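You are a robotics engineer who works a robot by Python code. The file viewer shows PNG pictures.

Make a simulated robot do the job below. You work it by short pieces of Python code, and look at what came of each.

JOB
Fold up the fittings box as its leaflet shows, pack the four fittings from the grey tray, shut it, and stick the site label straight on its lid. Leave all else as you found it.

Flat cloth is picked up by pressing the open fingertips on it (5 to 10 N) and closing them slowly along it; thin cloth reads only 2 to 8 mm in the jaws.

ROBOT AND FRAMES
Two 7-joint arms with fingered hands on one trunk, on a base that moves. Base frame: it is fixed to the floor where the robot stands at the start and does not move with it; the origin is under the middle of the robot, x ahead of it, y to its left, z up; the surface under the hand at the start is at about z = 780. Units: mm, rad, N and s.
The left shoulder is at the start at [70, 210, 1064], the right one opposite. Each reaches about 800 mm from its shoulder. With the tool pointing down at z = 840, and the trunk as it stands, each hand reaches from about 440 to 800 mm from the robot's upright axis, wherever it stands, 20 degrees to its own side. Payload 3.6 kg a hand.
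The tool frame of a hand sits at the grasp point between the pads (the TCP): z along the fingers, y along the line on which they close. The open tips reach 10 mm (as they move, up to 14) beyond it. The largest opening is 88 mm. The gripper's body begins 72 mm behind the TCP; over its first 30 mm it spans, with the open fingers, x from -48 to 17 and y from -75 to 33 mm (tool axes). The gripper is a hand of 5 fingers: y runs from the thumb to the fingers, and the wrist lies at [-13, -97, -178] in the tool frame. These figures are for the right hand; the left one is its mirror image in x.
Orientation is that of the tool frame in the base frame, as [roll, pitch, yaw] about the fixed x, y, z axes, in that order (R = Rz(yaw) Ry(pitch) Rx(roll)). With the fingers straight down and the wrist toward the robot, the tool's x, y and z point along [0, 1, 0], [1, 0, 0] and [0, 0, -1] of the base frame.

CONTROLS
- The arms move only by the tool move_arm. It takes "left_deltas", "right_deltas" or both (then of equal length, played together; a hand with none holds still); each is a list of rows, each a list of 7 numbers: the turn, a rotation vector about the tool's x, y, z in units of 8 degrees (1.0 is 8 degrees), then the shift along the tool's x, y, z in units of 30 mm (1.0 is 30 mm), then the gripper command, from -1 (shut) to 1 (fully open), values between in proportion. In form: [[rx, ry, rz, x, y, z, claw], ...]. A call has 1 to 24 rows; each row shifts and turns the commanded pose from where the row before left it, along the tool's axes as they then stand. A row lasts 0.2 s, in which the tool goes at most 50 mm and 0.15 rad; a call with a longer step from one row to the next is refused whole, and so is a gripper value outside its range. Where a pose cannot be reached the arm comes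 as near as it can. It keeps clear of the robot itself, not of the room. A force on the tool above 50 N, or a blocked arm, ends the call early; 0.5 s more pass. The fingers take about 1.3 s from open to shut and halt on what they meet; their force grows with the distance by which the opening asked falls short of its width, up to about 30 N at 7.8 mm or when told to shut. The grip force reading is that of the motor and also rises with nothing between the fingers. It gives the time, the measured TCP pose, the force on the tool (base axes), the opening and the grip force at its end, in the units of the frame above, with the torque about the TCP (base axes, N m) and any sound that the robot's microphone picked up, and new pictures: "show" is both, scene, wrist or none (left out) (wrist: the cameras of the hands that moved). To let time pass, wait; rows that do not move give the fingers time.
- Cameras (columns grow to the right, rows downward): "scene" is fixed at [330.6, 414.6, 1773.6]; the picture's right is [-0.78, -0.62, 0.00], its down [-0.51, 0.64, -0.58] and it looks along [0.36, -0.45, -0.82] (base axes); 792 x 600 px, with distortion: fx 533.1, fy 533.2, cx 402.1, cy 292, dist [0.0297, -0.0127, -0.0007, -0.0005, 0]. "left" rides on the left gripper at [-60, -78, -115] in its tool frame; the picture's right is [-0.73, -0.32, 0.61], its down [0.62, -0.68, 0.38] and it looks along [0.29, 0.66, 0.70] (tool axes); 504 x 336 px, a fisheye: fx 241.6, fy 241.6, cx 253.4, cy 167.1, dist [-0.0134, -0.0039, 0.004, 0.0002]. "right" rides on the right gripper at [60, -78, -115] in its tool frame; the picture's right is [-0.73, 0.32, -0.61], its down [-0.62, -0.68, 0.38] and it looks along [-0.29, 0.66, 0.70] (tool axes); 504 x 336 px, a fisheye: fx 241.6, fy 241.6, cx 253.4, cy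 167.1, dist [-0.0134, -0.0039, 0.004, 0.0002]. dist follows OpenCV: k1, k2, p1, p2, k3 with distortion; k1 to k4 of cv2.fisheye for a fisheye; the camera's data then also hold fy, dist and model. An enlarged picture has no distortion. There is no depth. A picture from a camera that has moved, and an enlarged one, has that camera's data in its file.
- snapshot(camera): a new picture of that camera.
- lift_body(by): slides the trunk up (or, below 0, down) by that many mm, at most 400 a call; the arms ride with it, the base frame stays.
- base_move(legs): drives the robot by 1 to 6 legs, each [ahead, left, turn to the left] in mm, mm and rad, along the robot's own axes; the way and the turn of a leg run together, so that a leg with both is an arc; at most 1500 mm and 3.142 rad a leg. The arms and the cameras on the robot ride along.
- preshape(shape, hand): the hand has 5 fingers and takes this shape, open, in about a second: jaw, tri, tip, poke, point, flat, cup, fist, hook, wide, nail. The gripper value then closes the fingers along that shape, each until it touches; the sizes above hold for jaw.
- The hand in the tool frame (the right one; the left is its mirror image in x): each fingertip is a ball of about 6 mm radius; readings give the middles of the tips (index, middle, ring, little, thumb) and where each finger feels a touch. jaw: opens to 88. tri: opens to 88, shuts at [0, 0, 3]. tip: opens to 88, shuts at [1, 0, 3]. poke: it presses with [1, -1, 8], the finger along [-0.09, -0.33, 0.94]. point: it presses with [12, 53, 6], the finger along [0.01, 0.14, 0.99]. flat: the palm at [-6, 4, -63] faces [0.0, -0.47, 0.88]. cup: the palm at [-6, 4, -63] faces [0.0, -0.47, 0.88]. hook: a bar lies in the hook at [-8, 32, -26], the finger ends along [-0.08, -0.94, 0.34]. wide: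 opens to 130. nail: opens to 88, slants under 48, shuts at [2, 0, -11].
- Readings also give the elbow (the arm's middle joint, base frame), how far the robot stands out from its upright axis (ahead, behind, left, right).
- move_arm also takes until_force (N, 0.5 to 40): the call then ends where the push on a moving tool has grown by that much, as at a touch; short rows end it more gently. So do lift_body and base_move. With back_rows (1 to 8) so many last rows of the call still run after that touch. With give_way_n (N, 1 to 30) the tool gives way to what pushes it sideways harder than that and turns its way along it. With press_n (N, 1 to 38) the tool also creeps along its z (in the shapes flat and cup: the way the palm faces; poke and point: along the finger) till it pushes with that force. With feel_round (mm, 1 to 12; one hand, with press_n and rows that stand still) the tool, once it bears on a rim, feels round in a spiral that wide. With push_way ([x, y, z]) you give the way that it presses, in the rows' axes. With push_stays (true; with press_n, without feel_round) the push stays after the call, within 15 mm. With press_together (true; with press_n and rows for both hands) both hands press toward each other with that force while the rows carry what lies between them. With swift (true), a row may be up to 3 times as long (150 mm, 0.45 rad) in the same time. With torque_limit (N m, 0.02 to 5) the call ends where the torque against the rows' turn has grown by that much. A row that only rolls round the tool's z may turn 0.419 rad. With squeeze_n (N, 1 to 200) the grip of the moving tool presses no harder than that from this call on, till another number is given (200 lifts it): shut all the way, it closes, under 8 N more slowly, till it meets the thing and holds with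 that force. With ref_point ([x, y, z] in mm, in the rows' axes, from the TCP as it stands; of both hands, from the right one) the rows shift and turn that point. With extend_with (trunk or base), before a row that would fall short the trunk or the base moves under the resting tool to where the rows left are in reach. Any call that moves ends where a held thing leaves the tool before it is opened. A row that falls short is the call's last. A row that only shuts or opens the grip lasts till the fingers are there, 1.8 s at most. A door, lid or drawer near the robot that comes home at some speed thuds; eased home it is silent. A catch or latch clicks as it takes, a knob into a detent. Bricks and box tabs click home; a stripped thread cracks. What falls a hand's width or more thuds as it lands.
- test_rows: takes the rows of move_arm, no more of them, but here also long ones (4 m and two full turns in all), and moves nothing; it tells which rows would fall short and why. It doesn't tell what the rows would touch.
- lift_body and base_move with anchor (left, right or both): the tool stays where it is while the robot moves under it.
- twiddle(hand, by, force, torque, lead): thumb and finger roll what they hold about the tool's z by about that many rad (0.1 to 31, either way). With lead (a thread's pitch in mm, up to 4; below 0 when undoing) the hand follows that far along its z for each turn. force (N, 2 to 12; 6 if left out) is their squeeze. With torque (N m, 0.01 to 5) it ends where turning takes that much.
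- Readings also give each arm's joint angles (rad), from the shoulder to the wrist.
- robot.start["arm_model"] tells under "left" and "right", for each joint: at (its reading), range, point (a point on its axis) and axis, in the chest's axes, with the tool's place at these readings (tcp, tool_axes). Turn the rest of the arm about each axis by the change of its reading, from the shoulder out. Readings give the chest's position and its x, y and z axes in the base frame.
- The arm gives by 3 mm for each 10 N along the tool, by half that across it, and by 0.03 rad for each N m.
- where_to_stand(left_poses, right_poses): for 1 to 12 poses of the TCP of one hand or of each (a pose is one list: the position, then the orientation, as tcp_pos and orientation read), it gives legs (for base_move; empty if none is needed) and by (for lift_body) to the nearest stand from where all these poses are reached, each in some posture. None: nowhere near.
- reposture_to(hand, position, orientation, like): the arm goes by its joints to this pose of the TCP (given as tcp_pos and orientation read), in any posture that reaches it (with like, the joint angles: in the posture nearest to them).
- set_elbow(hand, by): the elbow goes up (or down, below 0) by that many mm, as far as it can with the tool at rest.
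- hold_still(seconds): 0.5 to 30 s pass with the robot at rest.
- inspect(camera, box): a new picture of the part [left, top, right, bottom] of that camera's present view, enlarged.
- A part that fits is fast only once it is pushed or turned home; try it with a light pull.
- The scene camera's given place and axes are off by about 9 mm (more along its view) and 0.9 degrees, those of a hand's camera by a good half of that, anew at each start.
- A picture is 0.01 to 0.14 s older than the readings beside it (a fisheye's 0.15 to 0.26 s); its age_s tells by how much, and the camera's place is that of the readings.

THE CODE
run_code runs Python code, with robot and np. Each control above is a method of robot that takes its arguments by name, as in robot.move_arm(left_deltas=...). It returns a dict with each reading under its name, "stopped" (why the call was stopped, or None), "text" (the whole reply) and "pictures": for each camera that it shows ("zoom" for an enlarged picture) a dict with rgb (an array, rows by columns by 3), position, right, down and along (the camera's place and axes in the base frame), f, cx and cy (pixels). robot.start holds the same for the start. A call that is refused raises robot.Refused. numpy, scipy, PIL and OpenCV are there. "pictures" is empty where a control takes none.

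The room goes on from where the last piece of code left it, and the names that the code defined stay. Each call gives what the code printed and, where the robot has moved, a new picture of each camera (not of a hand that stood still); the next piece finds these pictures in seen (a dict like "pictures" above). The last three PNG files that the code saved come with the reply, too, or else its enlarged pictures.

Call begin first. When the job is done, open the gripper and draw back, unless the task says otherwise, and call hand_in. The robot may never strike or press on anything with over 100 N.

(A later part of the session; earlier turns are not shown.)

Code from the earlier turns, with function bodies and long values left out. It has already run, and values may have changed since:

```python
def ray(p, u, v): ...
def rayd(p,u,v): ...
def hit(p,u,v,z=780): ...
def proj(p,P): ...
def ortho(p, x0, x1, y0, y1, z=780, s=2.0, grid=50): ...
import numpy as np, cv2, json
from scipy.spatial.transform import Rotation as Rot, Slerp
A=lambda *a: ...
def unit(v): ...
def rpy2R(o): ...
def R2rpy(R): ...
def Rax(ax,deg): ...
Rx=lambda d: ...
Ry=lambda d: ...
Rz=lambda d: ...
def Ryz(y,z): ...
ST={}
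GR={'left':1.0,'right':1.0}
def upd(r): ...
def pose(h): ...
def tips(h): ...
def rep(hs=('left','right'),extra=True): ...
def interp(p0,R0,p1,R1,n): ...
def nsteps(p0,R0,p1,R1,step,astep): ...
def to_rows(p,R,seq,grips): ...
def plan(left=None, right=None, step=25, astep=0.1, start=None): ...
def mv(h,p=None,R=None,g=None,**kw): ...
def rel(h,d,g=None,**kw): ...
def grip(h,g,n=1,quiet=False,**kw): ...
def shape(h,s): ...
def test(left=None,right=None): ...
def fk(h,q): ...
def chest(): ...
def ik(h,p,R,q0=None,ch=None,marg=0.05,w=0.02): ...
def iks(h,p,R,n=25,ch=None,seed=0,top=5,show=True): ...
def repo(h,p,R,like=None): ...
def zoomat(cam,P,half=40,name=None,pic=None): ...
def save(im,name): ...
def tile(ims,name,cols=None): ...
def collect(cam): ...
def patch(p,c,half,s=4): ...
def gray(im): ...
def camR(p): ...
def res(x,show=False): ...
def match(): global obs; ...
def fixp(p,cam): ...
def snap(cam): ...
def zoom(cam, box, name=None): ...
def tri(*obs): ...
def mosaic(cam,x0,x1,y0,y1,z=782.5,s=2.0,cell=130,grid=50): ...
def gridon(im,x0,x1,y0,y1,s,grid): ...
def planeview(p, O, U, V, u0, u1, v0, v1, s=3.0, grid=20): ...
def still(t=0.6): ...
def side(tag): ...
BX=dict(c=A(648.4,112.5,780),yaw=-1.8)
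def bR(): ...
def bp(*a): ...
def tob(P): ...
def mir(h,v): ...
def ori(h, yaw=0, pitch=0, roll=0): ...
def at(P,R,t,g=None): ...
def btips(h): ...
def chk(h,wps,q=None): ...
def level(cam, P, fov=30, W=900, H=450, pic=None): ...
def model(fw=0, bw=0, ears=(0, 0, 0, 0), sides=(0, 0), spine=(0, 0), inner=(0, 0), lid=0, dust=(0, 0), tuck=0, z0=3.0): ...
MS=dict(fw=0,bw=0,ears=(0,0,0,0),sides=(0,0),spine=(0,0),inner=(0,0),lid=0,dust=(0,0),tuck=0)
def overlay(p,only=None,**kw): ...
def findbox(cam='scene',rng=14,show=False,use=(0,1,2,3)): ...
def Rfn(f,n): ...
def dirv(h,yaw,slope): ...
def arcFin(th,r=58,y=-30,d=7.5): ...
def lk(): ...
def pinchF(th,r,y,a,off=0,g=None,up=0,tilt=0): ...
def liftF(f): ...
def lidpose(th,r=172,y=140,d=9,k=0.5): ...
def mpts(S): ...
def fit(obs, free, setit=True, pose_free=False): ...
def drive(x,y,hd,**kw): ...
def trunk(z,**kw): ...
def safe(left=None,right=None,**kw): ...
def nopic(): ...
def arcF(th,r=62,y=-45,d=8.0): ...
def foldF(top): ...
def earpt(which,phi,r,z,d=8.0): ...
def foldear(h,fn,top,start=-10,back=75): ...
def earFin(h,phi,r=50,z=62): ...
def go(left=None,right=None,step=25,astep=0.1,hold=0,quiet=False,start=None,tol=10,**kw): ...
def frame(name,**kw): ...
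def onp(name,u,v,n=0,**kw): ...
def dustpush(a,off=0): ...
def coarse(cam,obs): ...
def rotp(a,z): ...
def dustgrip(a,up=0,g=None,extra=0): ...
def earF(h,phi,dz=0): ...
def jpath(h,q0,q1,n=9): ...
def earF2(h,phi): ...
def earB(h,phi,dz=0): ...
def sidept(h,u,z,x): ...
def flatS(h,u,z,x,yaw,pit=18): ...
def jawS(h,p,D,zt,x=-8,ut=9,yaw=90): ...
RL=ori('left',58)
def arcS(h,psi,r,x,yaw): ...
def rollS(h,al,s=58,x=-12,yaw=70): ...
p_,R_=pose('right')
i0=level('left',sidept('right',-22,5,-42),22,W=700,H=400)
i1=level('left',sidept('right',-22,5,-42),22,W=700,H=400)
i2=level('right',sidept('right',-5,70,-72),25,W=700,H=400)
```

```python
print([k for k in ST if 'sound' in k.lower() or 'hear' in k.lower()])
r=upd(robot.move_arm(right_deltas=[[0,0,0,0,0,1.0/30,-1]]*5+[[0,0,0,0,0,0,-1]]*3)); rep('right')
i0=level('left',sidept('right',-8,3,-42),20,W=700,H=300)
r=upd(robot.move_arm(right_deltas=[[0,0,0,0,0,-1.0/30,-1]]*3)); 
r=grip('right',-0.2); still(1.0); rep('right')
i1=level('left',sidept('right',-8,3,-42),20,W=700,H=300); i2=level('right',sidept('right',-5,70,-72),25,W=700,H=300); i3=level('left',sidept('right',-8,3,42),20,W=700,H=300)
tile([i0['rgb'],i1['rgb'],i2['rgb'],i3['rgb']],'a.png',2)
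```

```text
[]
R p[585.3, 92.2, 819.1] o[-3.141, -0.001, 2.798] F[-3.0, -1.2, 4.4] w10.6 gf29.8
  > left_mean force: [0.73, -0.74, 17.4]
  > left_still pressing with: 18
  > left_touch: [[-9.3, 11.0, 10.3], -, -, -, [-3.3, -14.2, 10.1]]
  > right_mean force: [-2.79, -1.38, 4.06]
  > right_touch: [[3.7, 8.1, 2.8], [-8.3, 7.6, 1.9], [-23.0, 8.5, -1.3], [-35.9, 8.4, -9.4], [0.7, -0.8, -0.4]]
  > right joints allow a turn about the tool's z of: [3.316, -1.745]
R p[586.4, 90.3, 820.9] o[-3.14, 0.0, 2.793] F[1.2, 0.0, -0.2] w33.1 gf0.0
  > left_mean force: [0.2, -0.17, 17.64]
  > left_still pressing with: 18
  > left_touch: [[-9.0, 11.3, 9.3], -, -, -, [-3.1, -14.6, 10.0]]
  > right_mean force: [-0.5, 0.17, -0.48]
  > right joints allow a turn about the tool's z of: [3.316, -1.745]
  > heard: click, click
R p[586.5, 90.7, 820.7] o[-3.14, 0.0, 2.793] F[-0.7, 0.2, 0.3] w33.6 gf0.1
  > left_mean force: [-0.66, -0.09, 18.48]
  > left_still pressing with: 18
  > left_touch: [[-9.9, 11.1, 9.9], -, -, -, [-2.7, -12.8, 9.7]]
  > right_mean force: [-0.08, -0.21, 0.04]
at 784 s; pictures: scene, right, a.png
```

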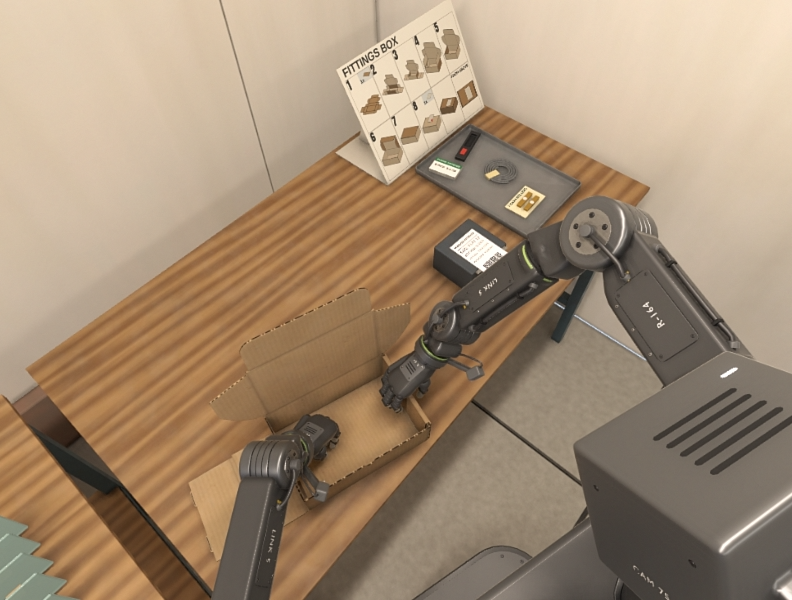

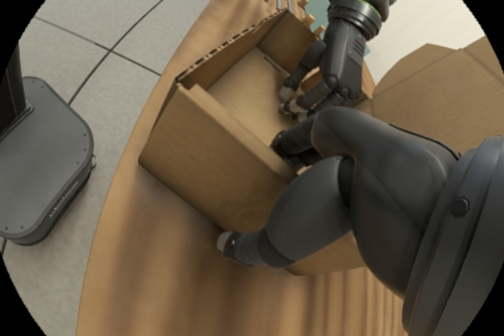

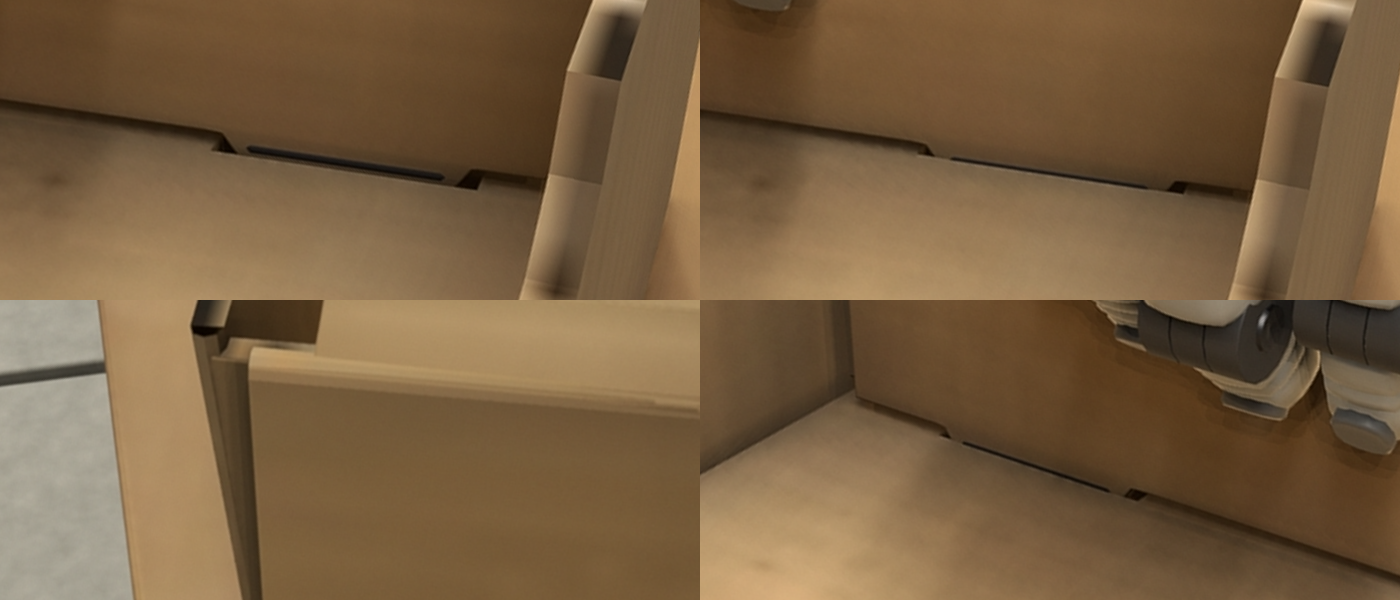

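```python
grip('left',-0.6,quiet=True)
go(left=[(bp(-5,50,60),RL),(bp(-20,50,140),RL)],step=12,quiet=True); still(0.5)
R_=ori('right',90)
go(right=[(sidept('right',-3,50,-8),R_)],step=6,quiet=True); grip('right',-1,squeeze_n=22,quiet=True); rel('right',(0,0,2),quiet=True); still(0.5); findbox('right'); rep('right')
rb=tob(A(*ST['robot x, y, heading'][:2],780)); hb=np.degrees(ST['robot x, y, heading'][2])-BX['yaw']
tc=A(620,135,780); ty=11
t=tc+Rz(ty)@rb; print(rb,t,hb)
drive(t[0],t[1],ty+hb); still(0.6); rep('right')
BX['c']=tc; BX['yaw']=ty; findbox('right',rng=22); findbox('right'); findbox('left')
c=level('scene',bp(0,60,60),40,W=900,H=600); tile([overlay(c)],'a.png')
```

```text
L p[650.5, 250.1, 793.6] o[3.133, 0.003, 0.223] F[0.5, 0.4, 4.4] w15.5 gf0.0
  stopped: stopped in row 2 (left hand): the held thing left the tool; the commanded pose is now the measured one
  > left_touch: [[-8.5, 15.0, 9.4], [6.7, 12.4, 10.1], -, -, [-3.2, -15.8, 10.1]]
  > left joints allow a turn about the tool's z of: [5.411, -0.524]
  > stopped in row 2 (left hand): the held thing left the tool; the commanded pose is now the measured one
slots found [(array([-42. , 117.3]), array([-42.5, 121.8]), 0.8395711183547974)]
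R p[585.3, 90.3, 830.5] o[-3.14, -0.004, 2.8] F[0.8, 3.1, -1.5] w8.0 gf21.9
  > left_mean force: [-0.18, -1.99, 5.59]
  > left_touch: [-, -, -, -, [-2.2, -17.9, 10.5]]
  > right_mean force: [0.23, 2.99, -1.76]
  > right_touch: [[5.2, 9.6, 2.8], [-8.8, 9.6, 2.1], [-23.4, 9.7, -0.9], [-35.9, 9.6, -9.2], [1.7, 0.1, 1.6]]
[-470.48  -86.99    0.  ] [174.77 -40.16 780.  ] 0.19148513621870222
base [176.2, -38.0, 0.193] None
R p[637.3, 22.4, 831.3] o[-3.137, -0.003, -2.95] F[0.9, 0.3, -0.3] w7.7 gf22.4
  > left_mean force: [-0.13, 0.76, 3.28]
  > right_mean force: [0.29, -1.17, -0.4]
  > right_touch: [[4.7, 9.7, 2.7], [-8.6, 9.4, 1.9], [-22.3, 7.3, -1.9], [-35.5, 5.8, -10.5], [0.3, 0.9, 1.4]]
slots found []
slots found []
slots found []
at 794 s; pictures: scene, right, left, a.png
```

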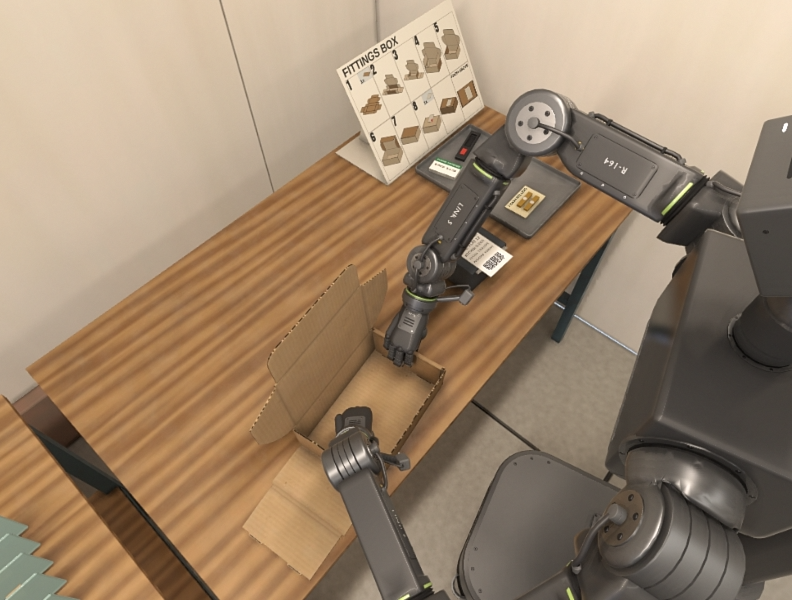

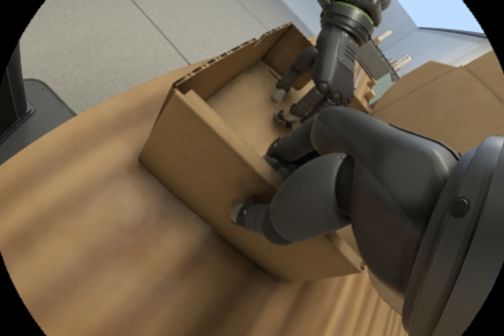

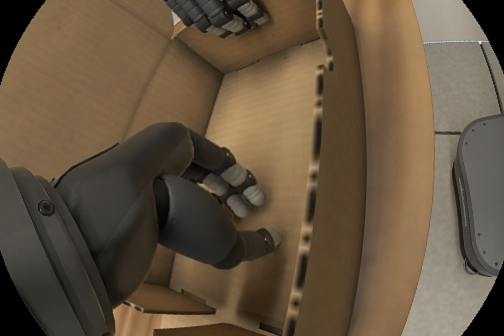

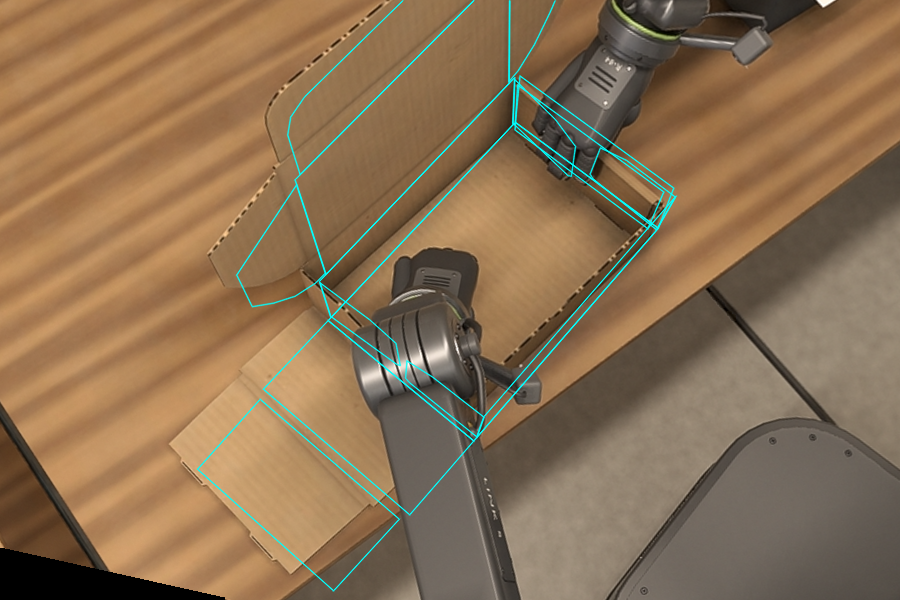

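```python
lib10=r'''
HOLD={'left':False,'right':False}
def go(left=None,right=None,step=25,astep=0.1,hold=0,quiet=False,start=None,tol=10,**kw):
    rows,seq=plan(left,right,step,astep,start)
    for h in rows:
        rows[h]+=[[0,0,0,0,0,0,rows[h][-1][6]]]*hold; seq[h]+=[seq[h][-1]]*hold
    gs={h:[r[6] for r in rows[h]] for h in rows}
    n=len(next(iter(rows.values()))); i=0; tries=0
    while i<n:
        args={h+'_deltas':rows[h][i:i+24] for h in rows}
        r=upd(robot.move_arm(**args,**kw)); j=min(i+24,n)-1
        if 'heard' in r['text'] and quiet: print([l for l in r['text'].split('\n') if 'heard' in l])
        if r['stopped']:
            import re
            m=re.search(r'row (\d+)',r['stopped']); k=i+int(m.group(1))-1 if m else j
            for h in rows: GR[h]=gs[h][min(k,n-1)]
            if 'held thing left' in r['stopped'] and not any(HOLD.values()) and tries<4:
                tries+=1; i=min(k,n-1)
                for h in rows: rows[h][i:]=to_rows(*pose(h),seq[h][i:],gs[h][i:])
                continue
            if quiet: rep(tuple(rows))
            break
        for h in rows: GR[h]=gs[h][j]
        if 'press_n' not in kw and 'give_way_n' not in kw:
            for h in rows:
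                e=np.linalg.norm(pose(h)[0]-seq[h][j][0]); ea=np.degrees(np.linalg.norm(Rot.from_matrix(pose(h)[1].T@seq[h][j][1]).as_rotvec()))
                if e>tol or ea>6:
                    rep(tuple(rows)); raise RuntimeError(f'{h} off by {e:.1f} mm {ea:.1f} deg')
        i=j+1
    if not quiet: rep(tuple(rows))
    return r
'''
open('lib10.py','w').write(lib10); exec(lib10)
p_,R_=pose('left'); go(left=[(p_+A(0,0,60),R_),(p_+A(-10,20,140),R_)],step=12,quiet=True); still(0.6)
c=level('scene',bp(0,80,40),36,W=900,H=600); b=level('left',bp(0,60,20),85,W=900,H=600); tile([overlay(c,['floor','iL']),overlay(b,['floor'])],'a.png',2)
```

```text
at 798 s; pictures: scene, left, a.png
```

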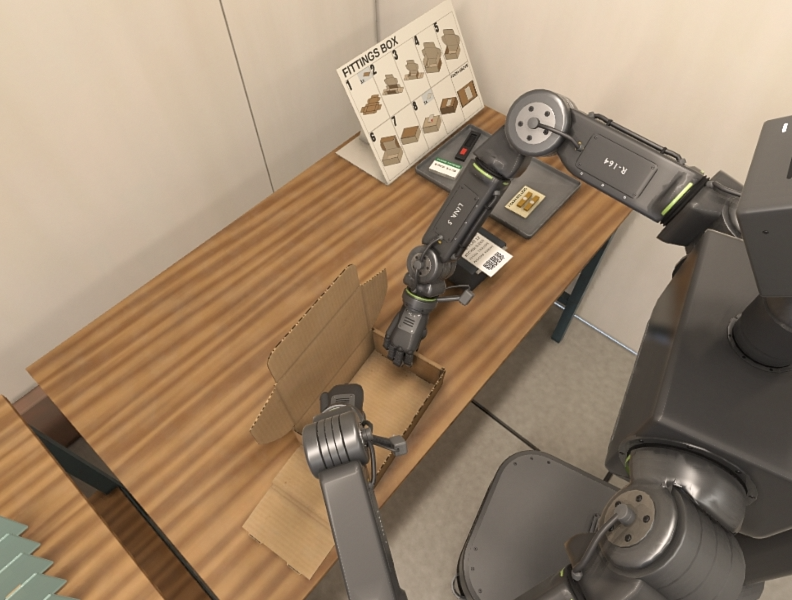

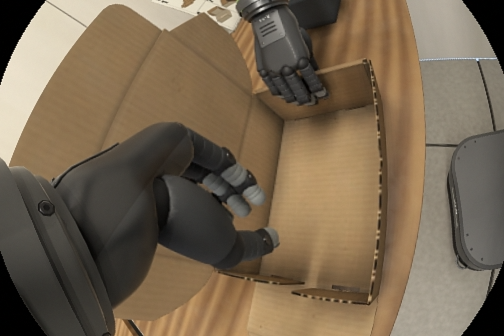

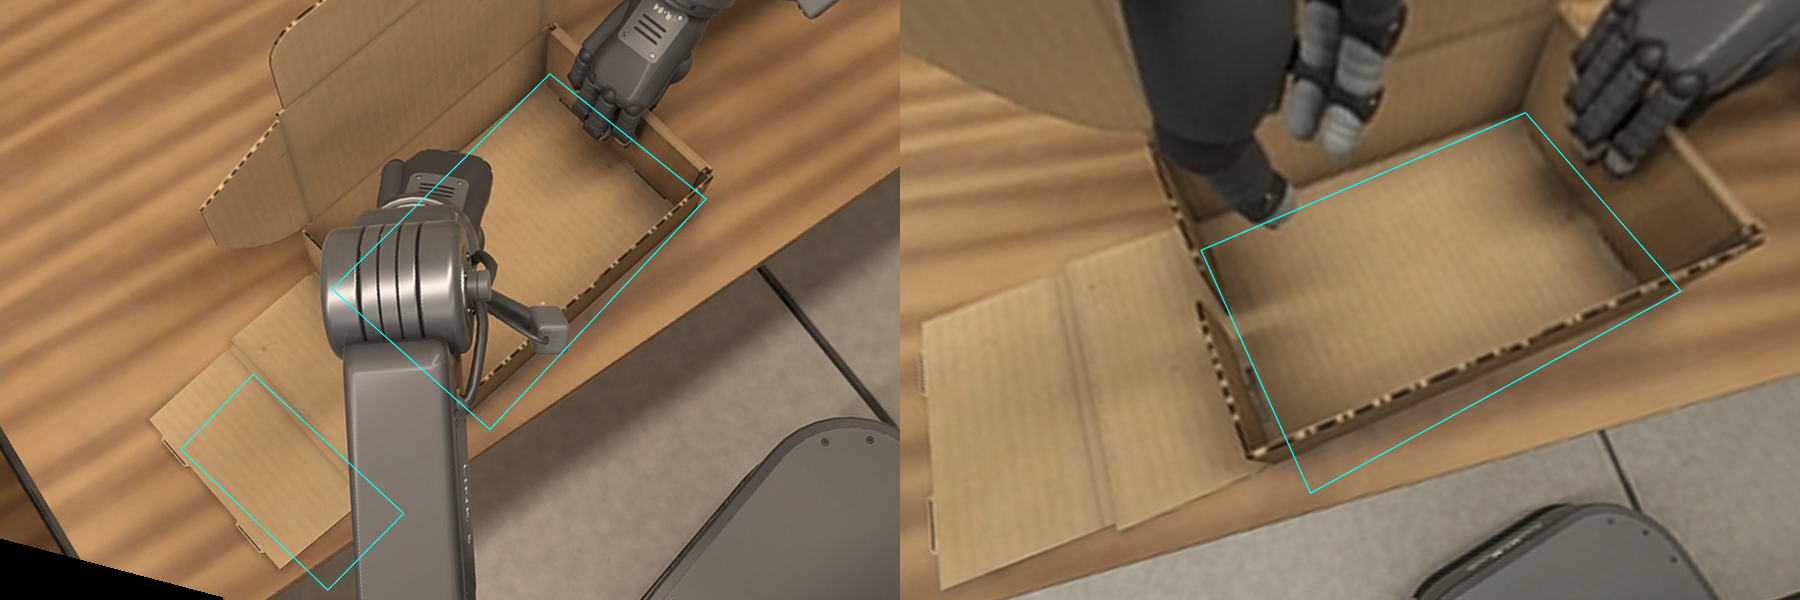

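```python
fit([(c,151,421,'iL',1),(c,281,568,'iL',2),(b,23,322,'iL',1),(b,41,589,'iL',2),(b,349,456,'front',1),(b,857,234,'front',2),(c,708,171,'front',2),(c,305,232,'back',2),(b,248,143,'back',2),(c,549,27,'back',1),(c,279,109,'lid',2),(c,201,210,'dL',5)],['fw','bw','lid','dust0'],pose_free=True); print(BX, bp(-74,275,0))
```

```text
{'fw': 86.2, 'bw': 92.6, 'lid': -7.0, 'dust0': 1.4, 'dx': 12.0, 'dy': 9.7, 'dyaw': -4.1} res [3.  0.5 1.5 1.7 1.9 0.7 0.8 0.6 0.8 1.2 1.9 0.5]
{'c': array([631.97, 144.7 , 780.  ]), 'yaw': np.float64(6.881193203949749)} [525.55 408.86 780.  ]
at 798 s; pictures: none, as the robot has not moved
```

```python
HOLD['right']=True
p_,R_=pose('right'); c0=p_.copy()
safe(right=[(p_+A(-11,0,0),Rz(5)@R_)],step=3,astep=0.02); still(0.5)
BX['c']=A(c0[0]-11,c0[1],780)+Rz(5)@(BX['c']-A(c0[0],c0[1],780)); BX['yaw']+=5
HOLD['right']=False
grip('right',-0.1,quiet=True); still(0.6)
c=level('scene',bp(0,80,40),36,W=900,H=600); b=level('left',bp(0,60,20),85,W=900,H=600); tile([overlay(c),overlay(b,['floor','iL','sL','front'])],'a.png',2)
```

```text
R p[625.1, 21.3, 833.3] o[-3.137, -0.006, -2.871] F[0.0, -0.1, -0.7] w7.2 gf22.1
  > right_touch: [[4.9, 9.8, 3.0], [-9.0, 7.8, 1.7], [-22.5, 6.0, -1.4], -, [-0.3, -0.1, 2.6]]
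  > right joints allow a turn about the tool's z of: [3.316, -1.745]
at 802 s; pictures: scene, right, a.png
```

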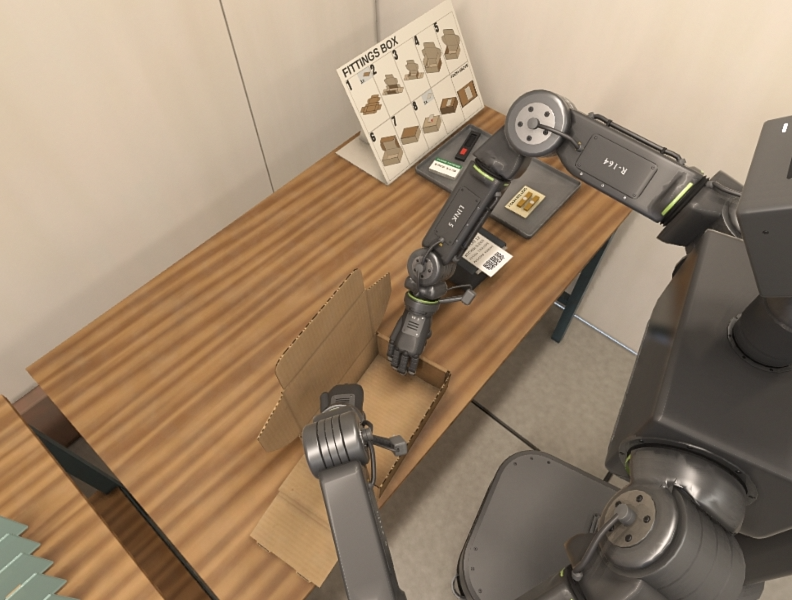

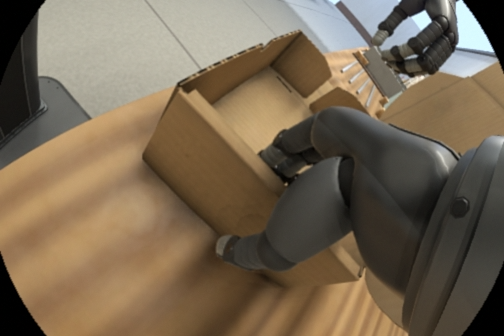

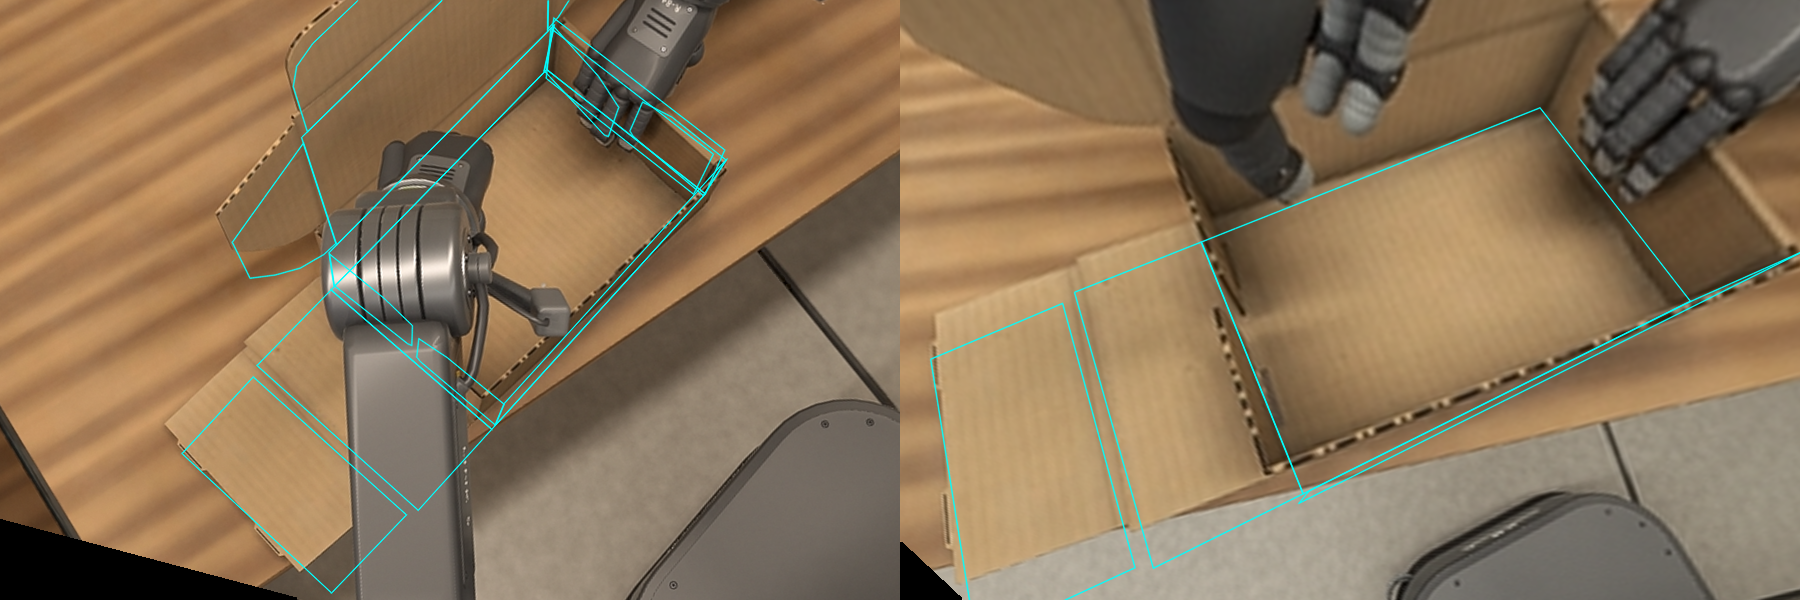

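```python
still(0.5)
import inspect as _i
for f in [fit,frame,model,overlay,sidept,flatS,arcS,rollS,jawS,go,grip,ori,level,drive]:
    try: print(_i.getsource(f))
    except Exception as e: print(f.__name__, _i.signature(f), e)
print(MS,BX)
c=snap('scene')
save(c['rgb'],'s.png')
```

```text
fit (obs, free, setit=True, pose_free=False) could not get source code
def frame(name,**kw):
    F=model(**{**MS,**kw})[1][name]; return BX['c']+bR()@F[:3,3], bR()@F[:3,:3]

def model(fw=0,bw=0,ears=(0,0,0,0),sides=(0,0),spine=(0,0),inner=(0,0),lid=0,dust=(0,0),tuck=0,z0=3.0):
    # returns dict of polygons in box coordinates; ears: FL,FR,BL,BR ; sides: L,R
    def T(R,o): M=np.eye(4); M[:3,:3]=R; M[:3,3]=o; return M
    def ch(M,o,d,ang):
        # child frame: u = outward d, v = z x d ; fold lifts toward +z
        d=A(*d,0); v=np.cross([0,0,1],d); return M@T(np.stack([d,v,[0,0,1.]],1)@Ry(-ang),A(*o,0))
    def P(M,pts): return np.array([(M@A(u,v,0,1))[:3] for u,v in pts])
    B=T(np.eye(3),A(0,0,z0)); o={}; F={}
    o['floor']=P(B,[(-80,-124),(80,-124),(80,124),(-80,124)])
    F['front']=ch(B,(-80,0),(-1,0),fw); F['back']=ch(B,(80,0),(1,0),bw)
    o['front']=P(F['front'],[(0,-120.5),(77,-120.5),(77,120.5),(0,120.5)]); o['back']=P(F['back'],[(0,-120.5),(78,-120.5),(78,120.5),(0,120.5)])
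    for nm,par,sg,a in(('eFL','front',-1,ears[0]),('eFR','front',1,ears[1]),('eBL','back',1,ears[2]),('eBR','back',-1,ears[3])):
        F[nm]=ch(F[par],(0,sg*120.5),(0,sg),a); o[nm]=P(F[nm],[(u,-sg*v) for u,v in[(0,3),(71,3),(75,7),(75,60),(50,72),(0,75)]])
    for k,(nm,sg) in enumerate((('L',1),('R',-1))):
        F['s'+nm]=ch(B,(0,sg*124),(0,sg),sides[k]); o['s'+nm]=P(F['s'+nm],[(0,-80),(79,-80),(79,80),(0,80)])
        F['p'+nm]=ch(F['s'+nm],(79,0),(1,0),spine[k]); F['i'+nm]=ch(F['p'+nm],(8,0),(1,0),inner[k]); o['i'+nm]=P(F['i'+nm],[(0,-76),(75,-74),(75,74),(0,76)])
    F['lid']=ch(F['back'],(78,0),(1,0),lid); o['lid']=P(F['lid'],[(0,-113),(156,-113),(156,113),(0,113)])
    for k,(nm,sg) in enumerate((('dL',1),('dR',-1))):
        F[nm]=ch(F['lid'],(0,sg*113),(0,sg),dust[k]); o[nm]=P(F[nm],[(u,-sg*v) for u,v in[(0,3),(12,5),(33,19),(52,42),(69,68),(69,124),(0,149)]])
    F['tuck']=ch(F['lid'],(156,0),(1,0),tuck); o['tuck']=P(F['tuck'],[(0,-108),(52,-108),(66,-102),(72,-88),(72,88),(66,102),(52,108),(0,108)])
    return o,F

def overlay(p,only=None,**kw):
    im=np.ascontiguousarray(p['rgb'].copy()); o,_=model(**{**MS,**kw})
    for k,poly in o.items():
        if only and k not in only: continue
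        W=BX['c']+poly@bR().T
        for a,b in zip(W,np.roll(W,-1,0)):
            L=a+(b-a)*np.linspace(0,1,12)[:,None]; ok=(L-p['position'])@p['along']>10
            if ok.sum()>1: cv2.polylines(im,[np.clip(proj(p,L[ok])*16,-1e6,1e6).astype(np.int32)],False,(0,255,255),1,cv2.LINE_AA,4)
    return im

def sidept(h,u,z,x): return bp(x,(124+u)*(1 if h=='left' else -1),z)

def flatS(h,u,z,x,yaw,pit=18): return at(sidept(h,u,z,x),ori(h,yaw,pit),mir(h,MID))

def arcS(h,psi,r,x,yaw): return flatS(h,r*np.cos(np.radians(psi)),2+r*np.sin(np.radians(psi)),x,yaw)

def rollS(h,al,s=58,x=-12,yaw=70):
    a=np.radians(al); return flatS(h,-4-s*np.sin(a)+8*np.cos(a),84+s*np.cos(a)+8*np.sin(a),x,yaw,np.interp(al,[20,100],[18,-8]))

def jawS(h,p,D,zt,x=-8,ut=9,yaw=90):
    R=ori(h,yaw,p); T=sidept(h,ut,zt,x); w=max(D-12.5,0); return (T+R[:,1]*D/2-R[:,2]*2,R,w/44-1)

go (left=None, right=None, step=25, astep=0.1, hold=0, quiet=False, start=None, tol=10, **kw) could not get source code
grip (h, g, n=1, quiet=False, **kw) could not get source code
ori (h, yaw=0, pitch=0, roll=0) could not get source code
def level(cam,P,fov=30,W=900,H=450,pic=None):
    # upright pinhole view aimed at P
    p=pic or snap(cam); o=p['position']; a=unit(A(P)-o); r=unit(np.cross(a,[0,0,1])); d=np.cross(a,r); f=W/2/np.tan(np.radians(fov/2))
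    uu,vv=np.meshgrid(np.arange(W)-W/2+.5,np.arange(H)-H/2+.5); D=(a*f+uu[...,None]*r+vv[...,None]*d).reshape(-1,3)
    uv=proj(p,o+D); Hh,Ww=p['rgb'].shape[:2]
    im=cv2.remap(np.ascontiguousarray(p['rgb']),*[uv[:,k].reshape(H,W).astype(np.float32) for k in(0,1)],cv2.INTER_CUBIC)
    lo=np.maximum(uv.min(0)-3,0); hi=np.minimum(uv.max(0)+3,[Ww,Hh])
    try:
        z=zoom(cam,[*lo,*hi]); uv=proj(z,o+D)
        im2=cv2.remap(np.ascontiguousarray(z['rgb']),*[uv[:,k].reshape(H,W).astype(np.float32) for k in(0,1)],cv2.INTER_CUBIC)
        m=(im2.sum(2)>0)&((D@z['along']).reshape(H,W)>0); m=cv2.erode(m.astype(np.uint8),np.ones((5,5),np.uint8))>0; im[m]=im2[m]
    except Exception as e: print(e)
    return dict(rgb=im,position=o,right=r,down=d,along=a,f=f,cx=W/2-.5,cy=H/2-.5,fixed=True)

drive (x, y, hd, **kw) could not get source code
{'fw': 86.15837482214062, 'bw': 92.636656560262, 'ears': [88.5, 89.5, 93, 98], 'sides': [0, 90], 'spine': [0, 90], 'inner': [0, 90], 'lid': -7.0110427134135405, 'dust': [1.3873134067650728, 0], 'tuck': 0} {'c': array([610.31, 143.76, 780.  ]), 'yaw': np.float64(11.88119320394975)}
at 802 s; pictures: scene, s.png
```

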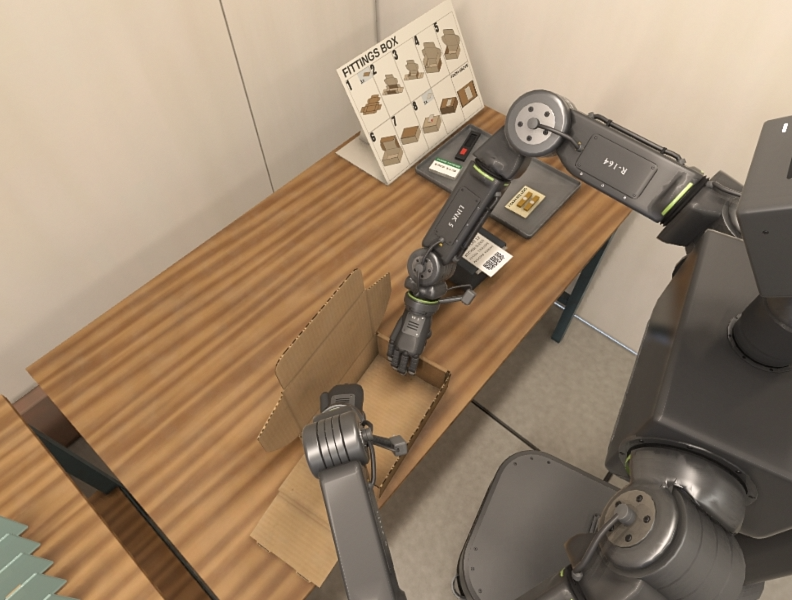

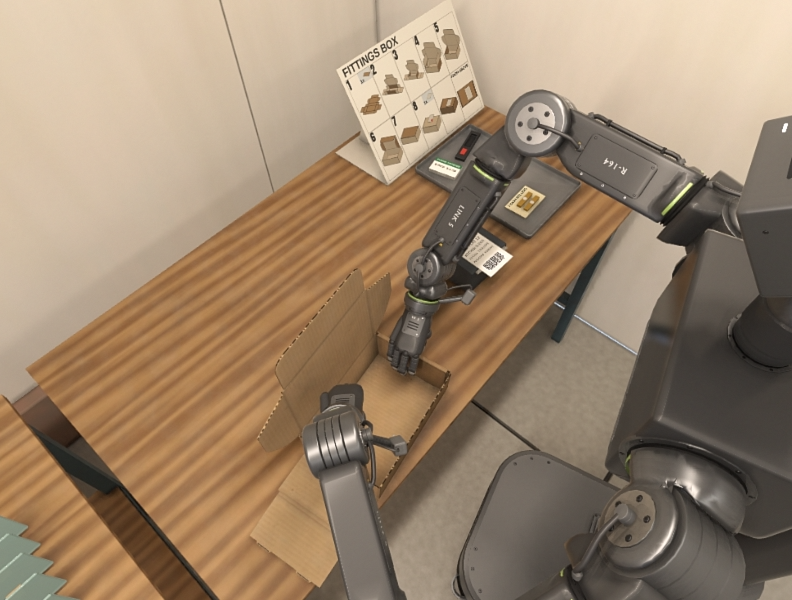

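```python
import glob
txt='\n'.join(open(fn).read() for fn in sorted(glob.glob('/workdir/runs/start0/lib*.py')))
BX['c']=A(618,143,780.); BX['yaw']=8.3; MS['bw']=90; MS['lid']=-4
c=level('scene',bp(0,60,40),fov=26,W=1000,H=900)
l=snap('left')
save(c['rgb'],'c.png'); save(overlay(c),'o.png'); save(cv2.resize(l['rgb'],None,fx=2,fy=2),'l.png')
print(tob(pose('right')[0]), tob(pose('left')[0]))
```

```text
[ -10.53 -121.35   53.5 ] [ -6.85  70.12 154.1 ]
at 802 s; pictures: c.png, o.png, l.png
```

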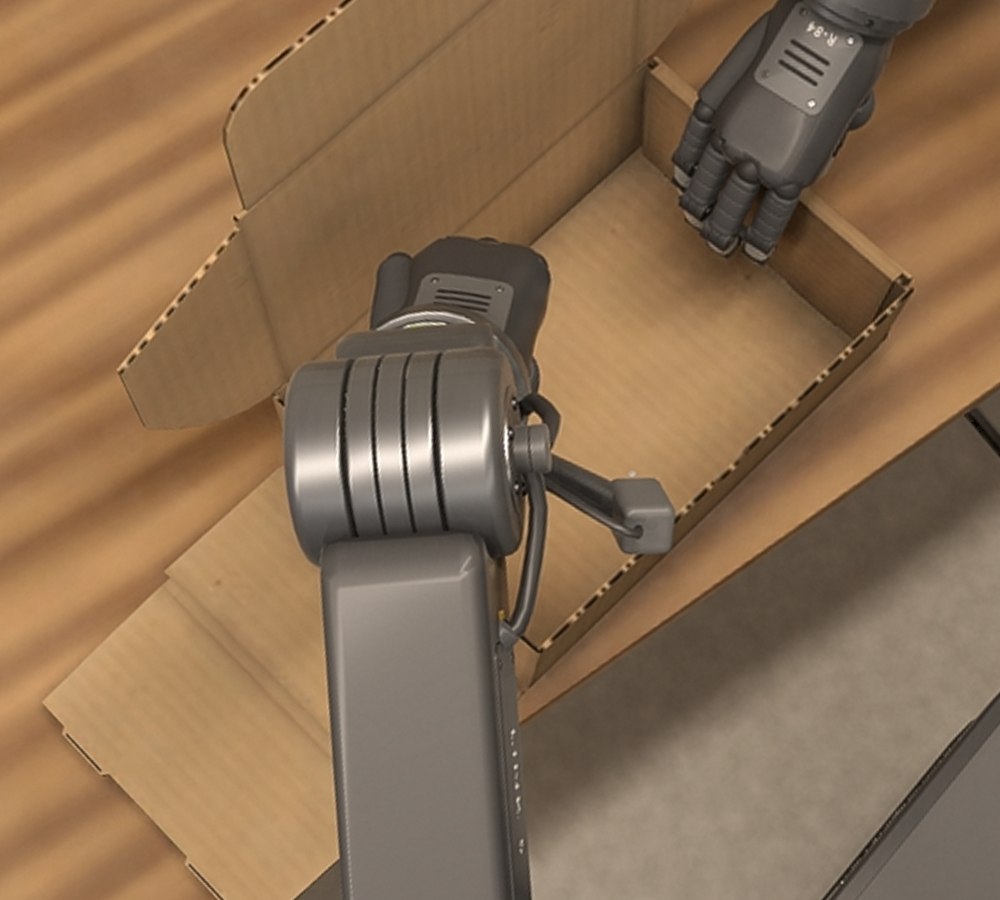

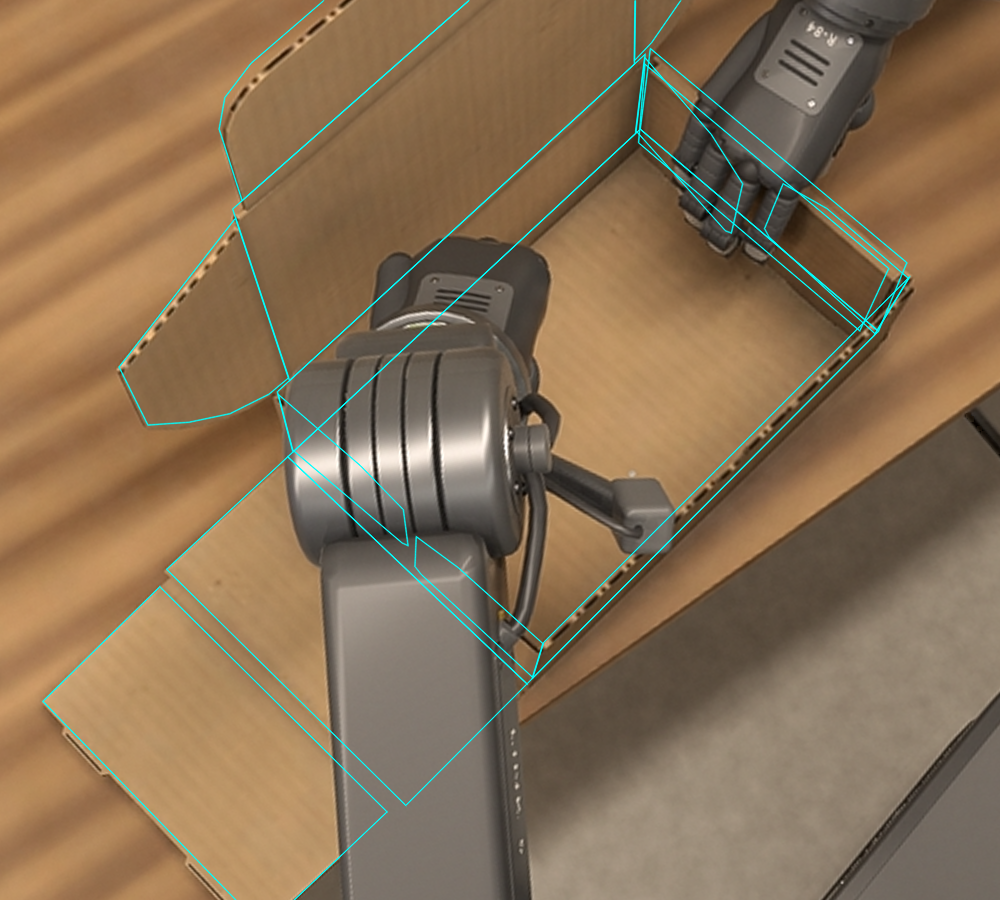

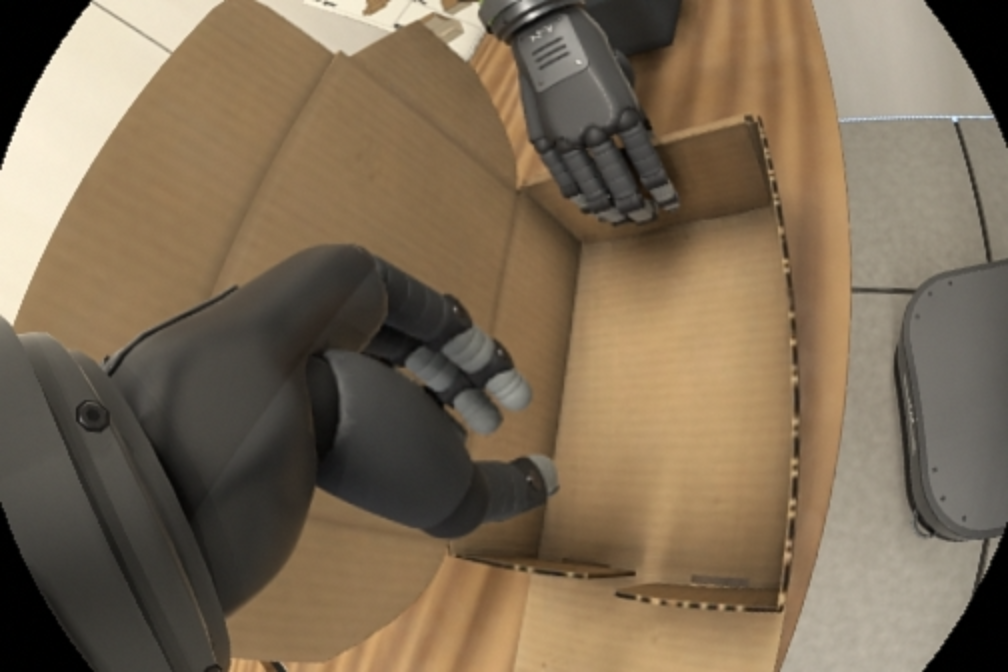

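```python
fit([(c,44,703,'iL',1),(c,166,576,'sL',1),(c,540,650,'front',1),(c,911,289,'front',2),(c,238,219,'lid',2),(c,120,372,'dL',5),(c,277,400,'back',2)],['fw','lid'],pose_free=True)
print(BX)
for u in (79,120,146,162):
    P=bp(-76,124+u,0); print(u,P, 'edge x',506+(P[1]-112)*6/198)
save(overlay(c),'o.png')
```

```text
{'fw': 87.4, 'lid': -3.7, 'dx': -5.2, 'dy': 2.0, 'dyaw': -0.8} res [1.6 0.8 0.4 0.4 0.7 0.9 1.2]
{'c': array([612.8 , 144.96, 780.  ]), 'yaw': np.float64(7.544169462577343)}
79 [510.8  336.22 780.  ] edge x 512.7946803143964
120 [505.42 376.87 780.  ] edge x 514.0263500627614
146 [502.01 402.64 780.  ] edge x 514.8074089275783
162 [499.91 418.51 780.  ] edge x 515.2880605366963
at 802 s; pictures: o.png
```

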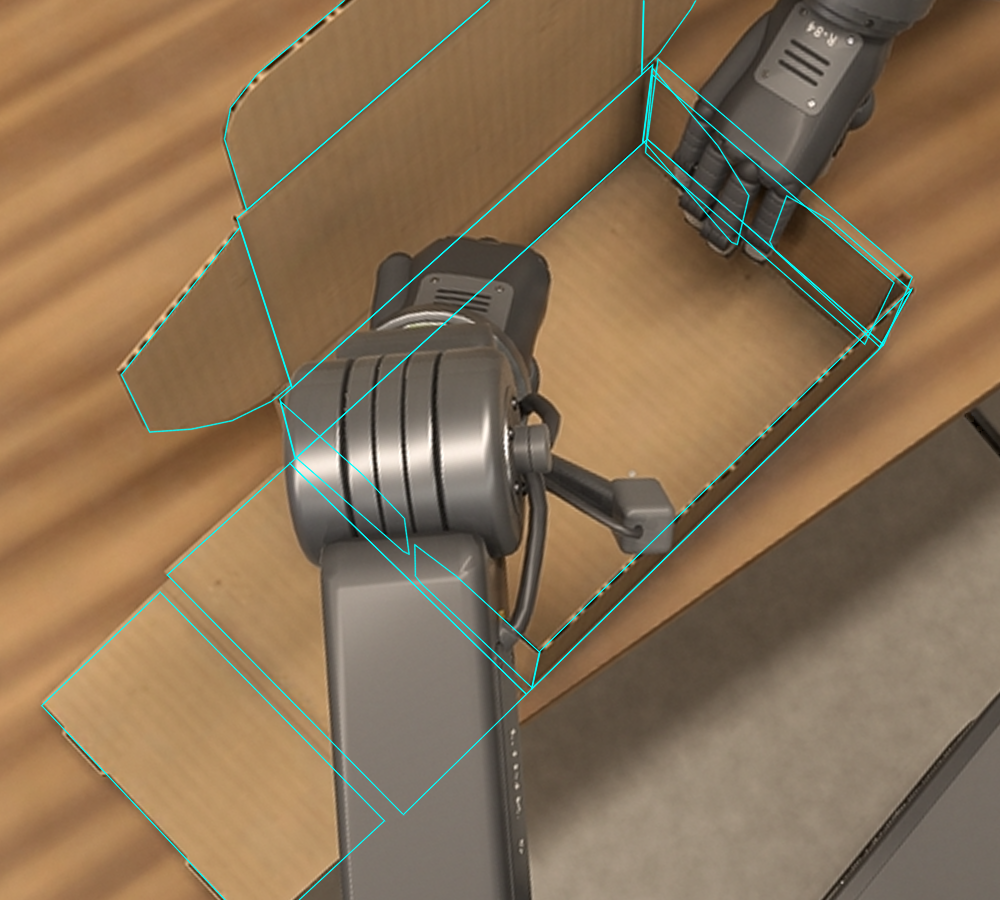

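```python
print(btips('right'), np.round(ST['right_joint angles'],2))
grip('right',-1,n=2,squeeze_n=22)
HOLD['right']=True
P,R=pose('right')
go(right=[(P+A(-16,-1,0),R,-1)],step=5)
HOLD['right']=False
grip('right',-0.1,n=2)
still(0.5)
BX['c']=BX['c']+A(-16,-1,0)
c=level('scene',bp(0,60,40),fov=26,W=1000,H=900)
save(overlay(c),'o.png')
```

```text
[[ -12.6  -99.3   49.6]
 [   2.4  -96.6   50.4]
 [  15.3  -95.2   53.3]
 [  27.2  -91.1   62.7]
 [  -0.4 -150.    51.7]] [ 1.75  0.27 -2.57  1.62  0.05  0.3   1.34]
R p[625.0, 21.4, 833.3] o[-3.137, -0.006, -2.867] F[-0.3, 0.1, -0.2] w7.2 gf21.8
  > left_mean force: [-0.04, 0.16, -0.04]
  > right_mean force: [0.04, 0.22, 0.22]
  > right_touch: [[4.7, 6.7, 1.9], [-8.2, 4.2, 2.9], [-22.2, 0.2, 0.2], -, [1.4, -4.1, 0.9]]
  > right joints allow a turn about the tool's z of: [3.316, -1.745]
R p[611.3, 18.1, 831.3] o[-3.137, -0.005, -2.869] F[0.6, 0.1, 1.0] w6.8 gf22.4
  > right_touch: [[5.0, 7.9, 1.8], [-9.9, 3.0, 3.3], [-22.5, -0.9, -0.9], -, [0.8, -4.1, 1.3]]
  > right joints allow a turn about the tool's z of: [3.142, -5.934]
R p[611.2, 18.0, 831.1] o[-3.136, -0.005, -2.867] F[0.3, -0.2, 1.0] w38.8 gf0.0
  > left_mean force: [-0.03, -0.07, 0.0]
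  > right_mean force: [-0.01, 0.26, 0.31]
  > right joints allow a turn about the tool's z of: [3.142, -5.934]
at 808 s; pictures: scene, right, o.png
```

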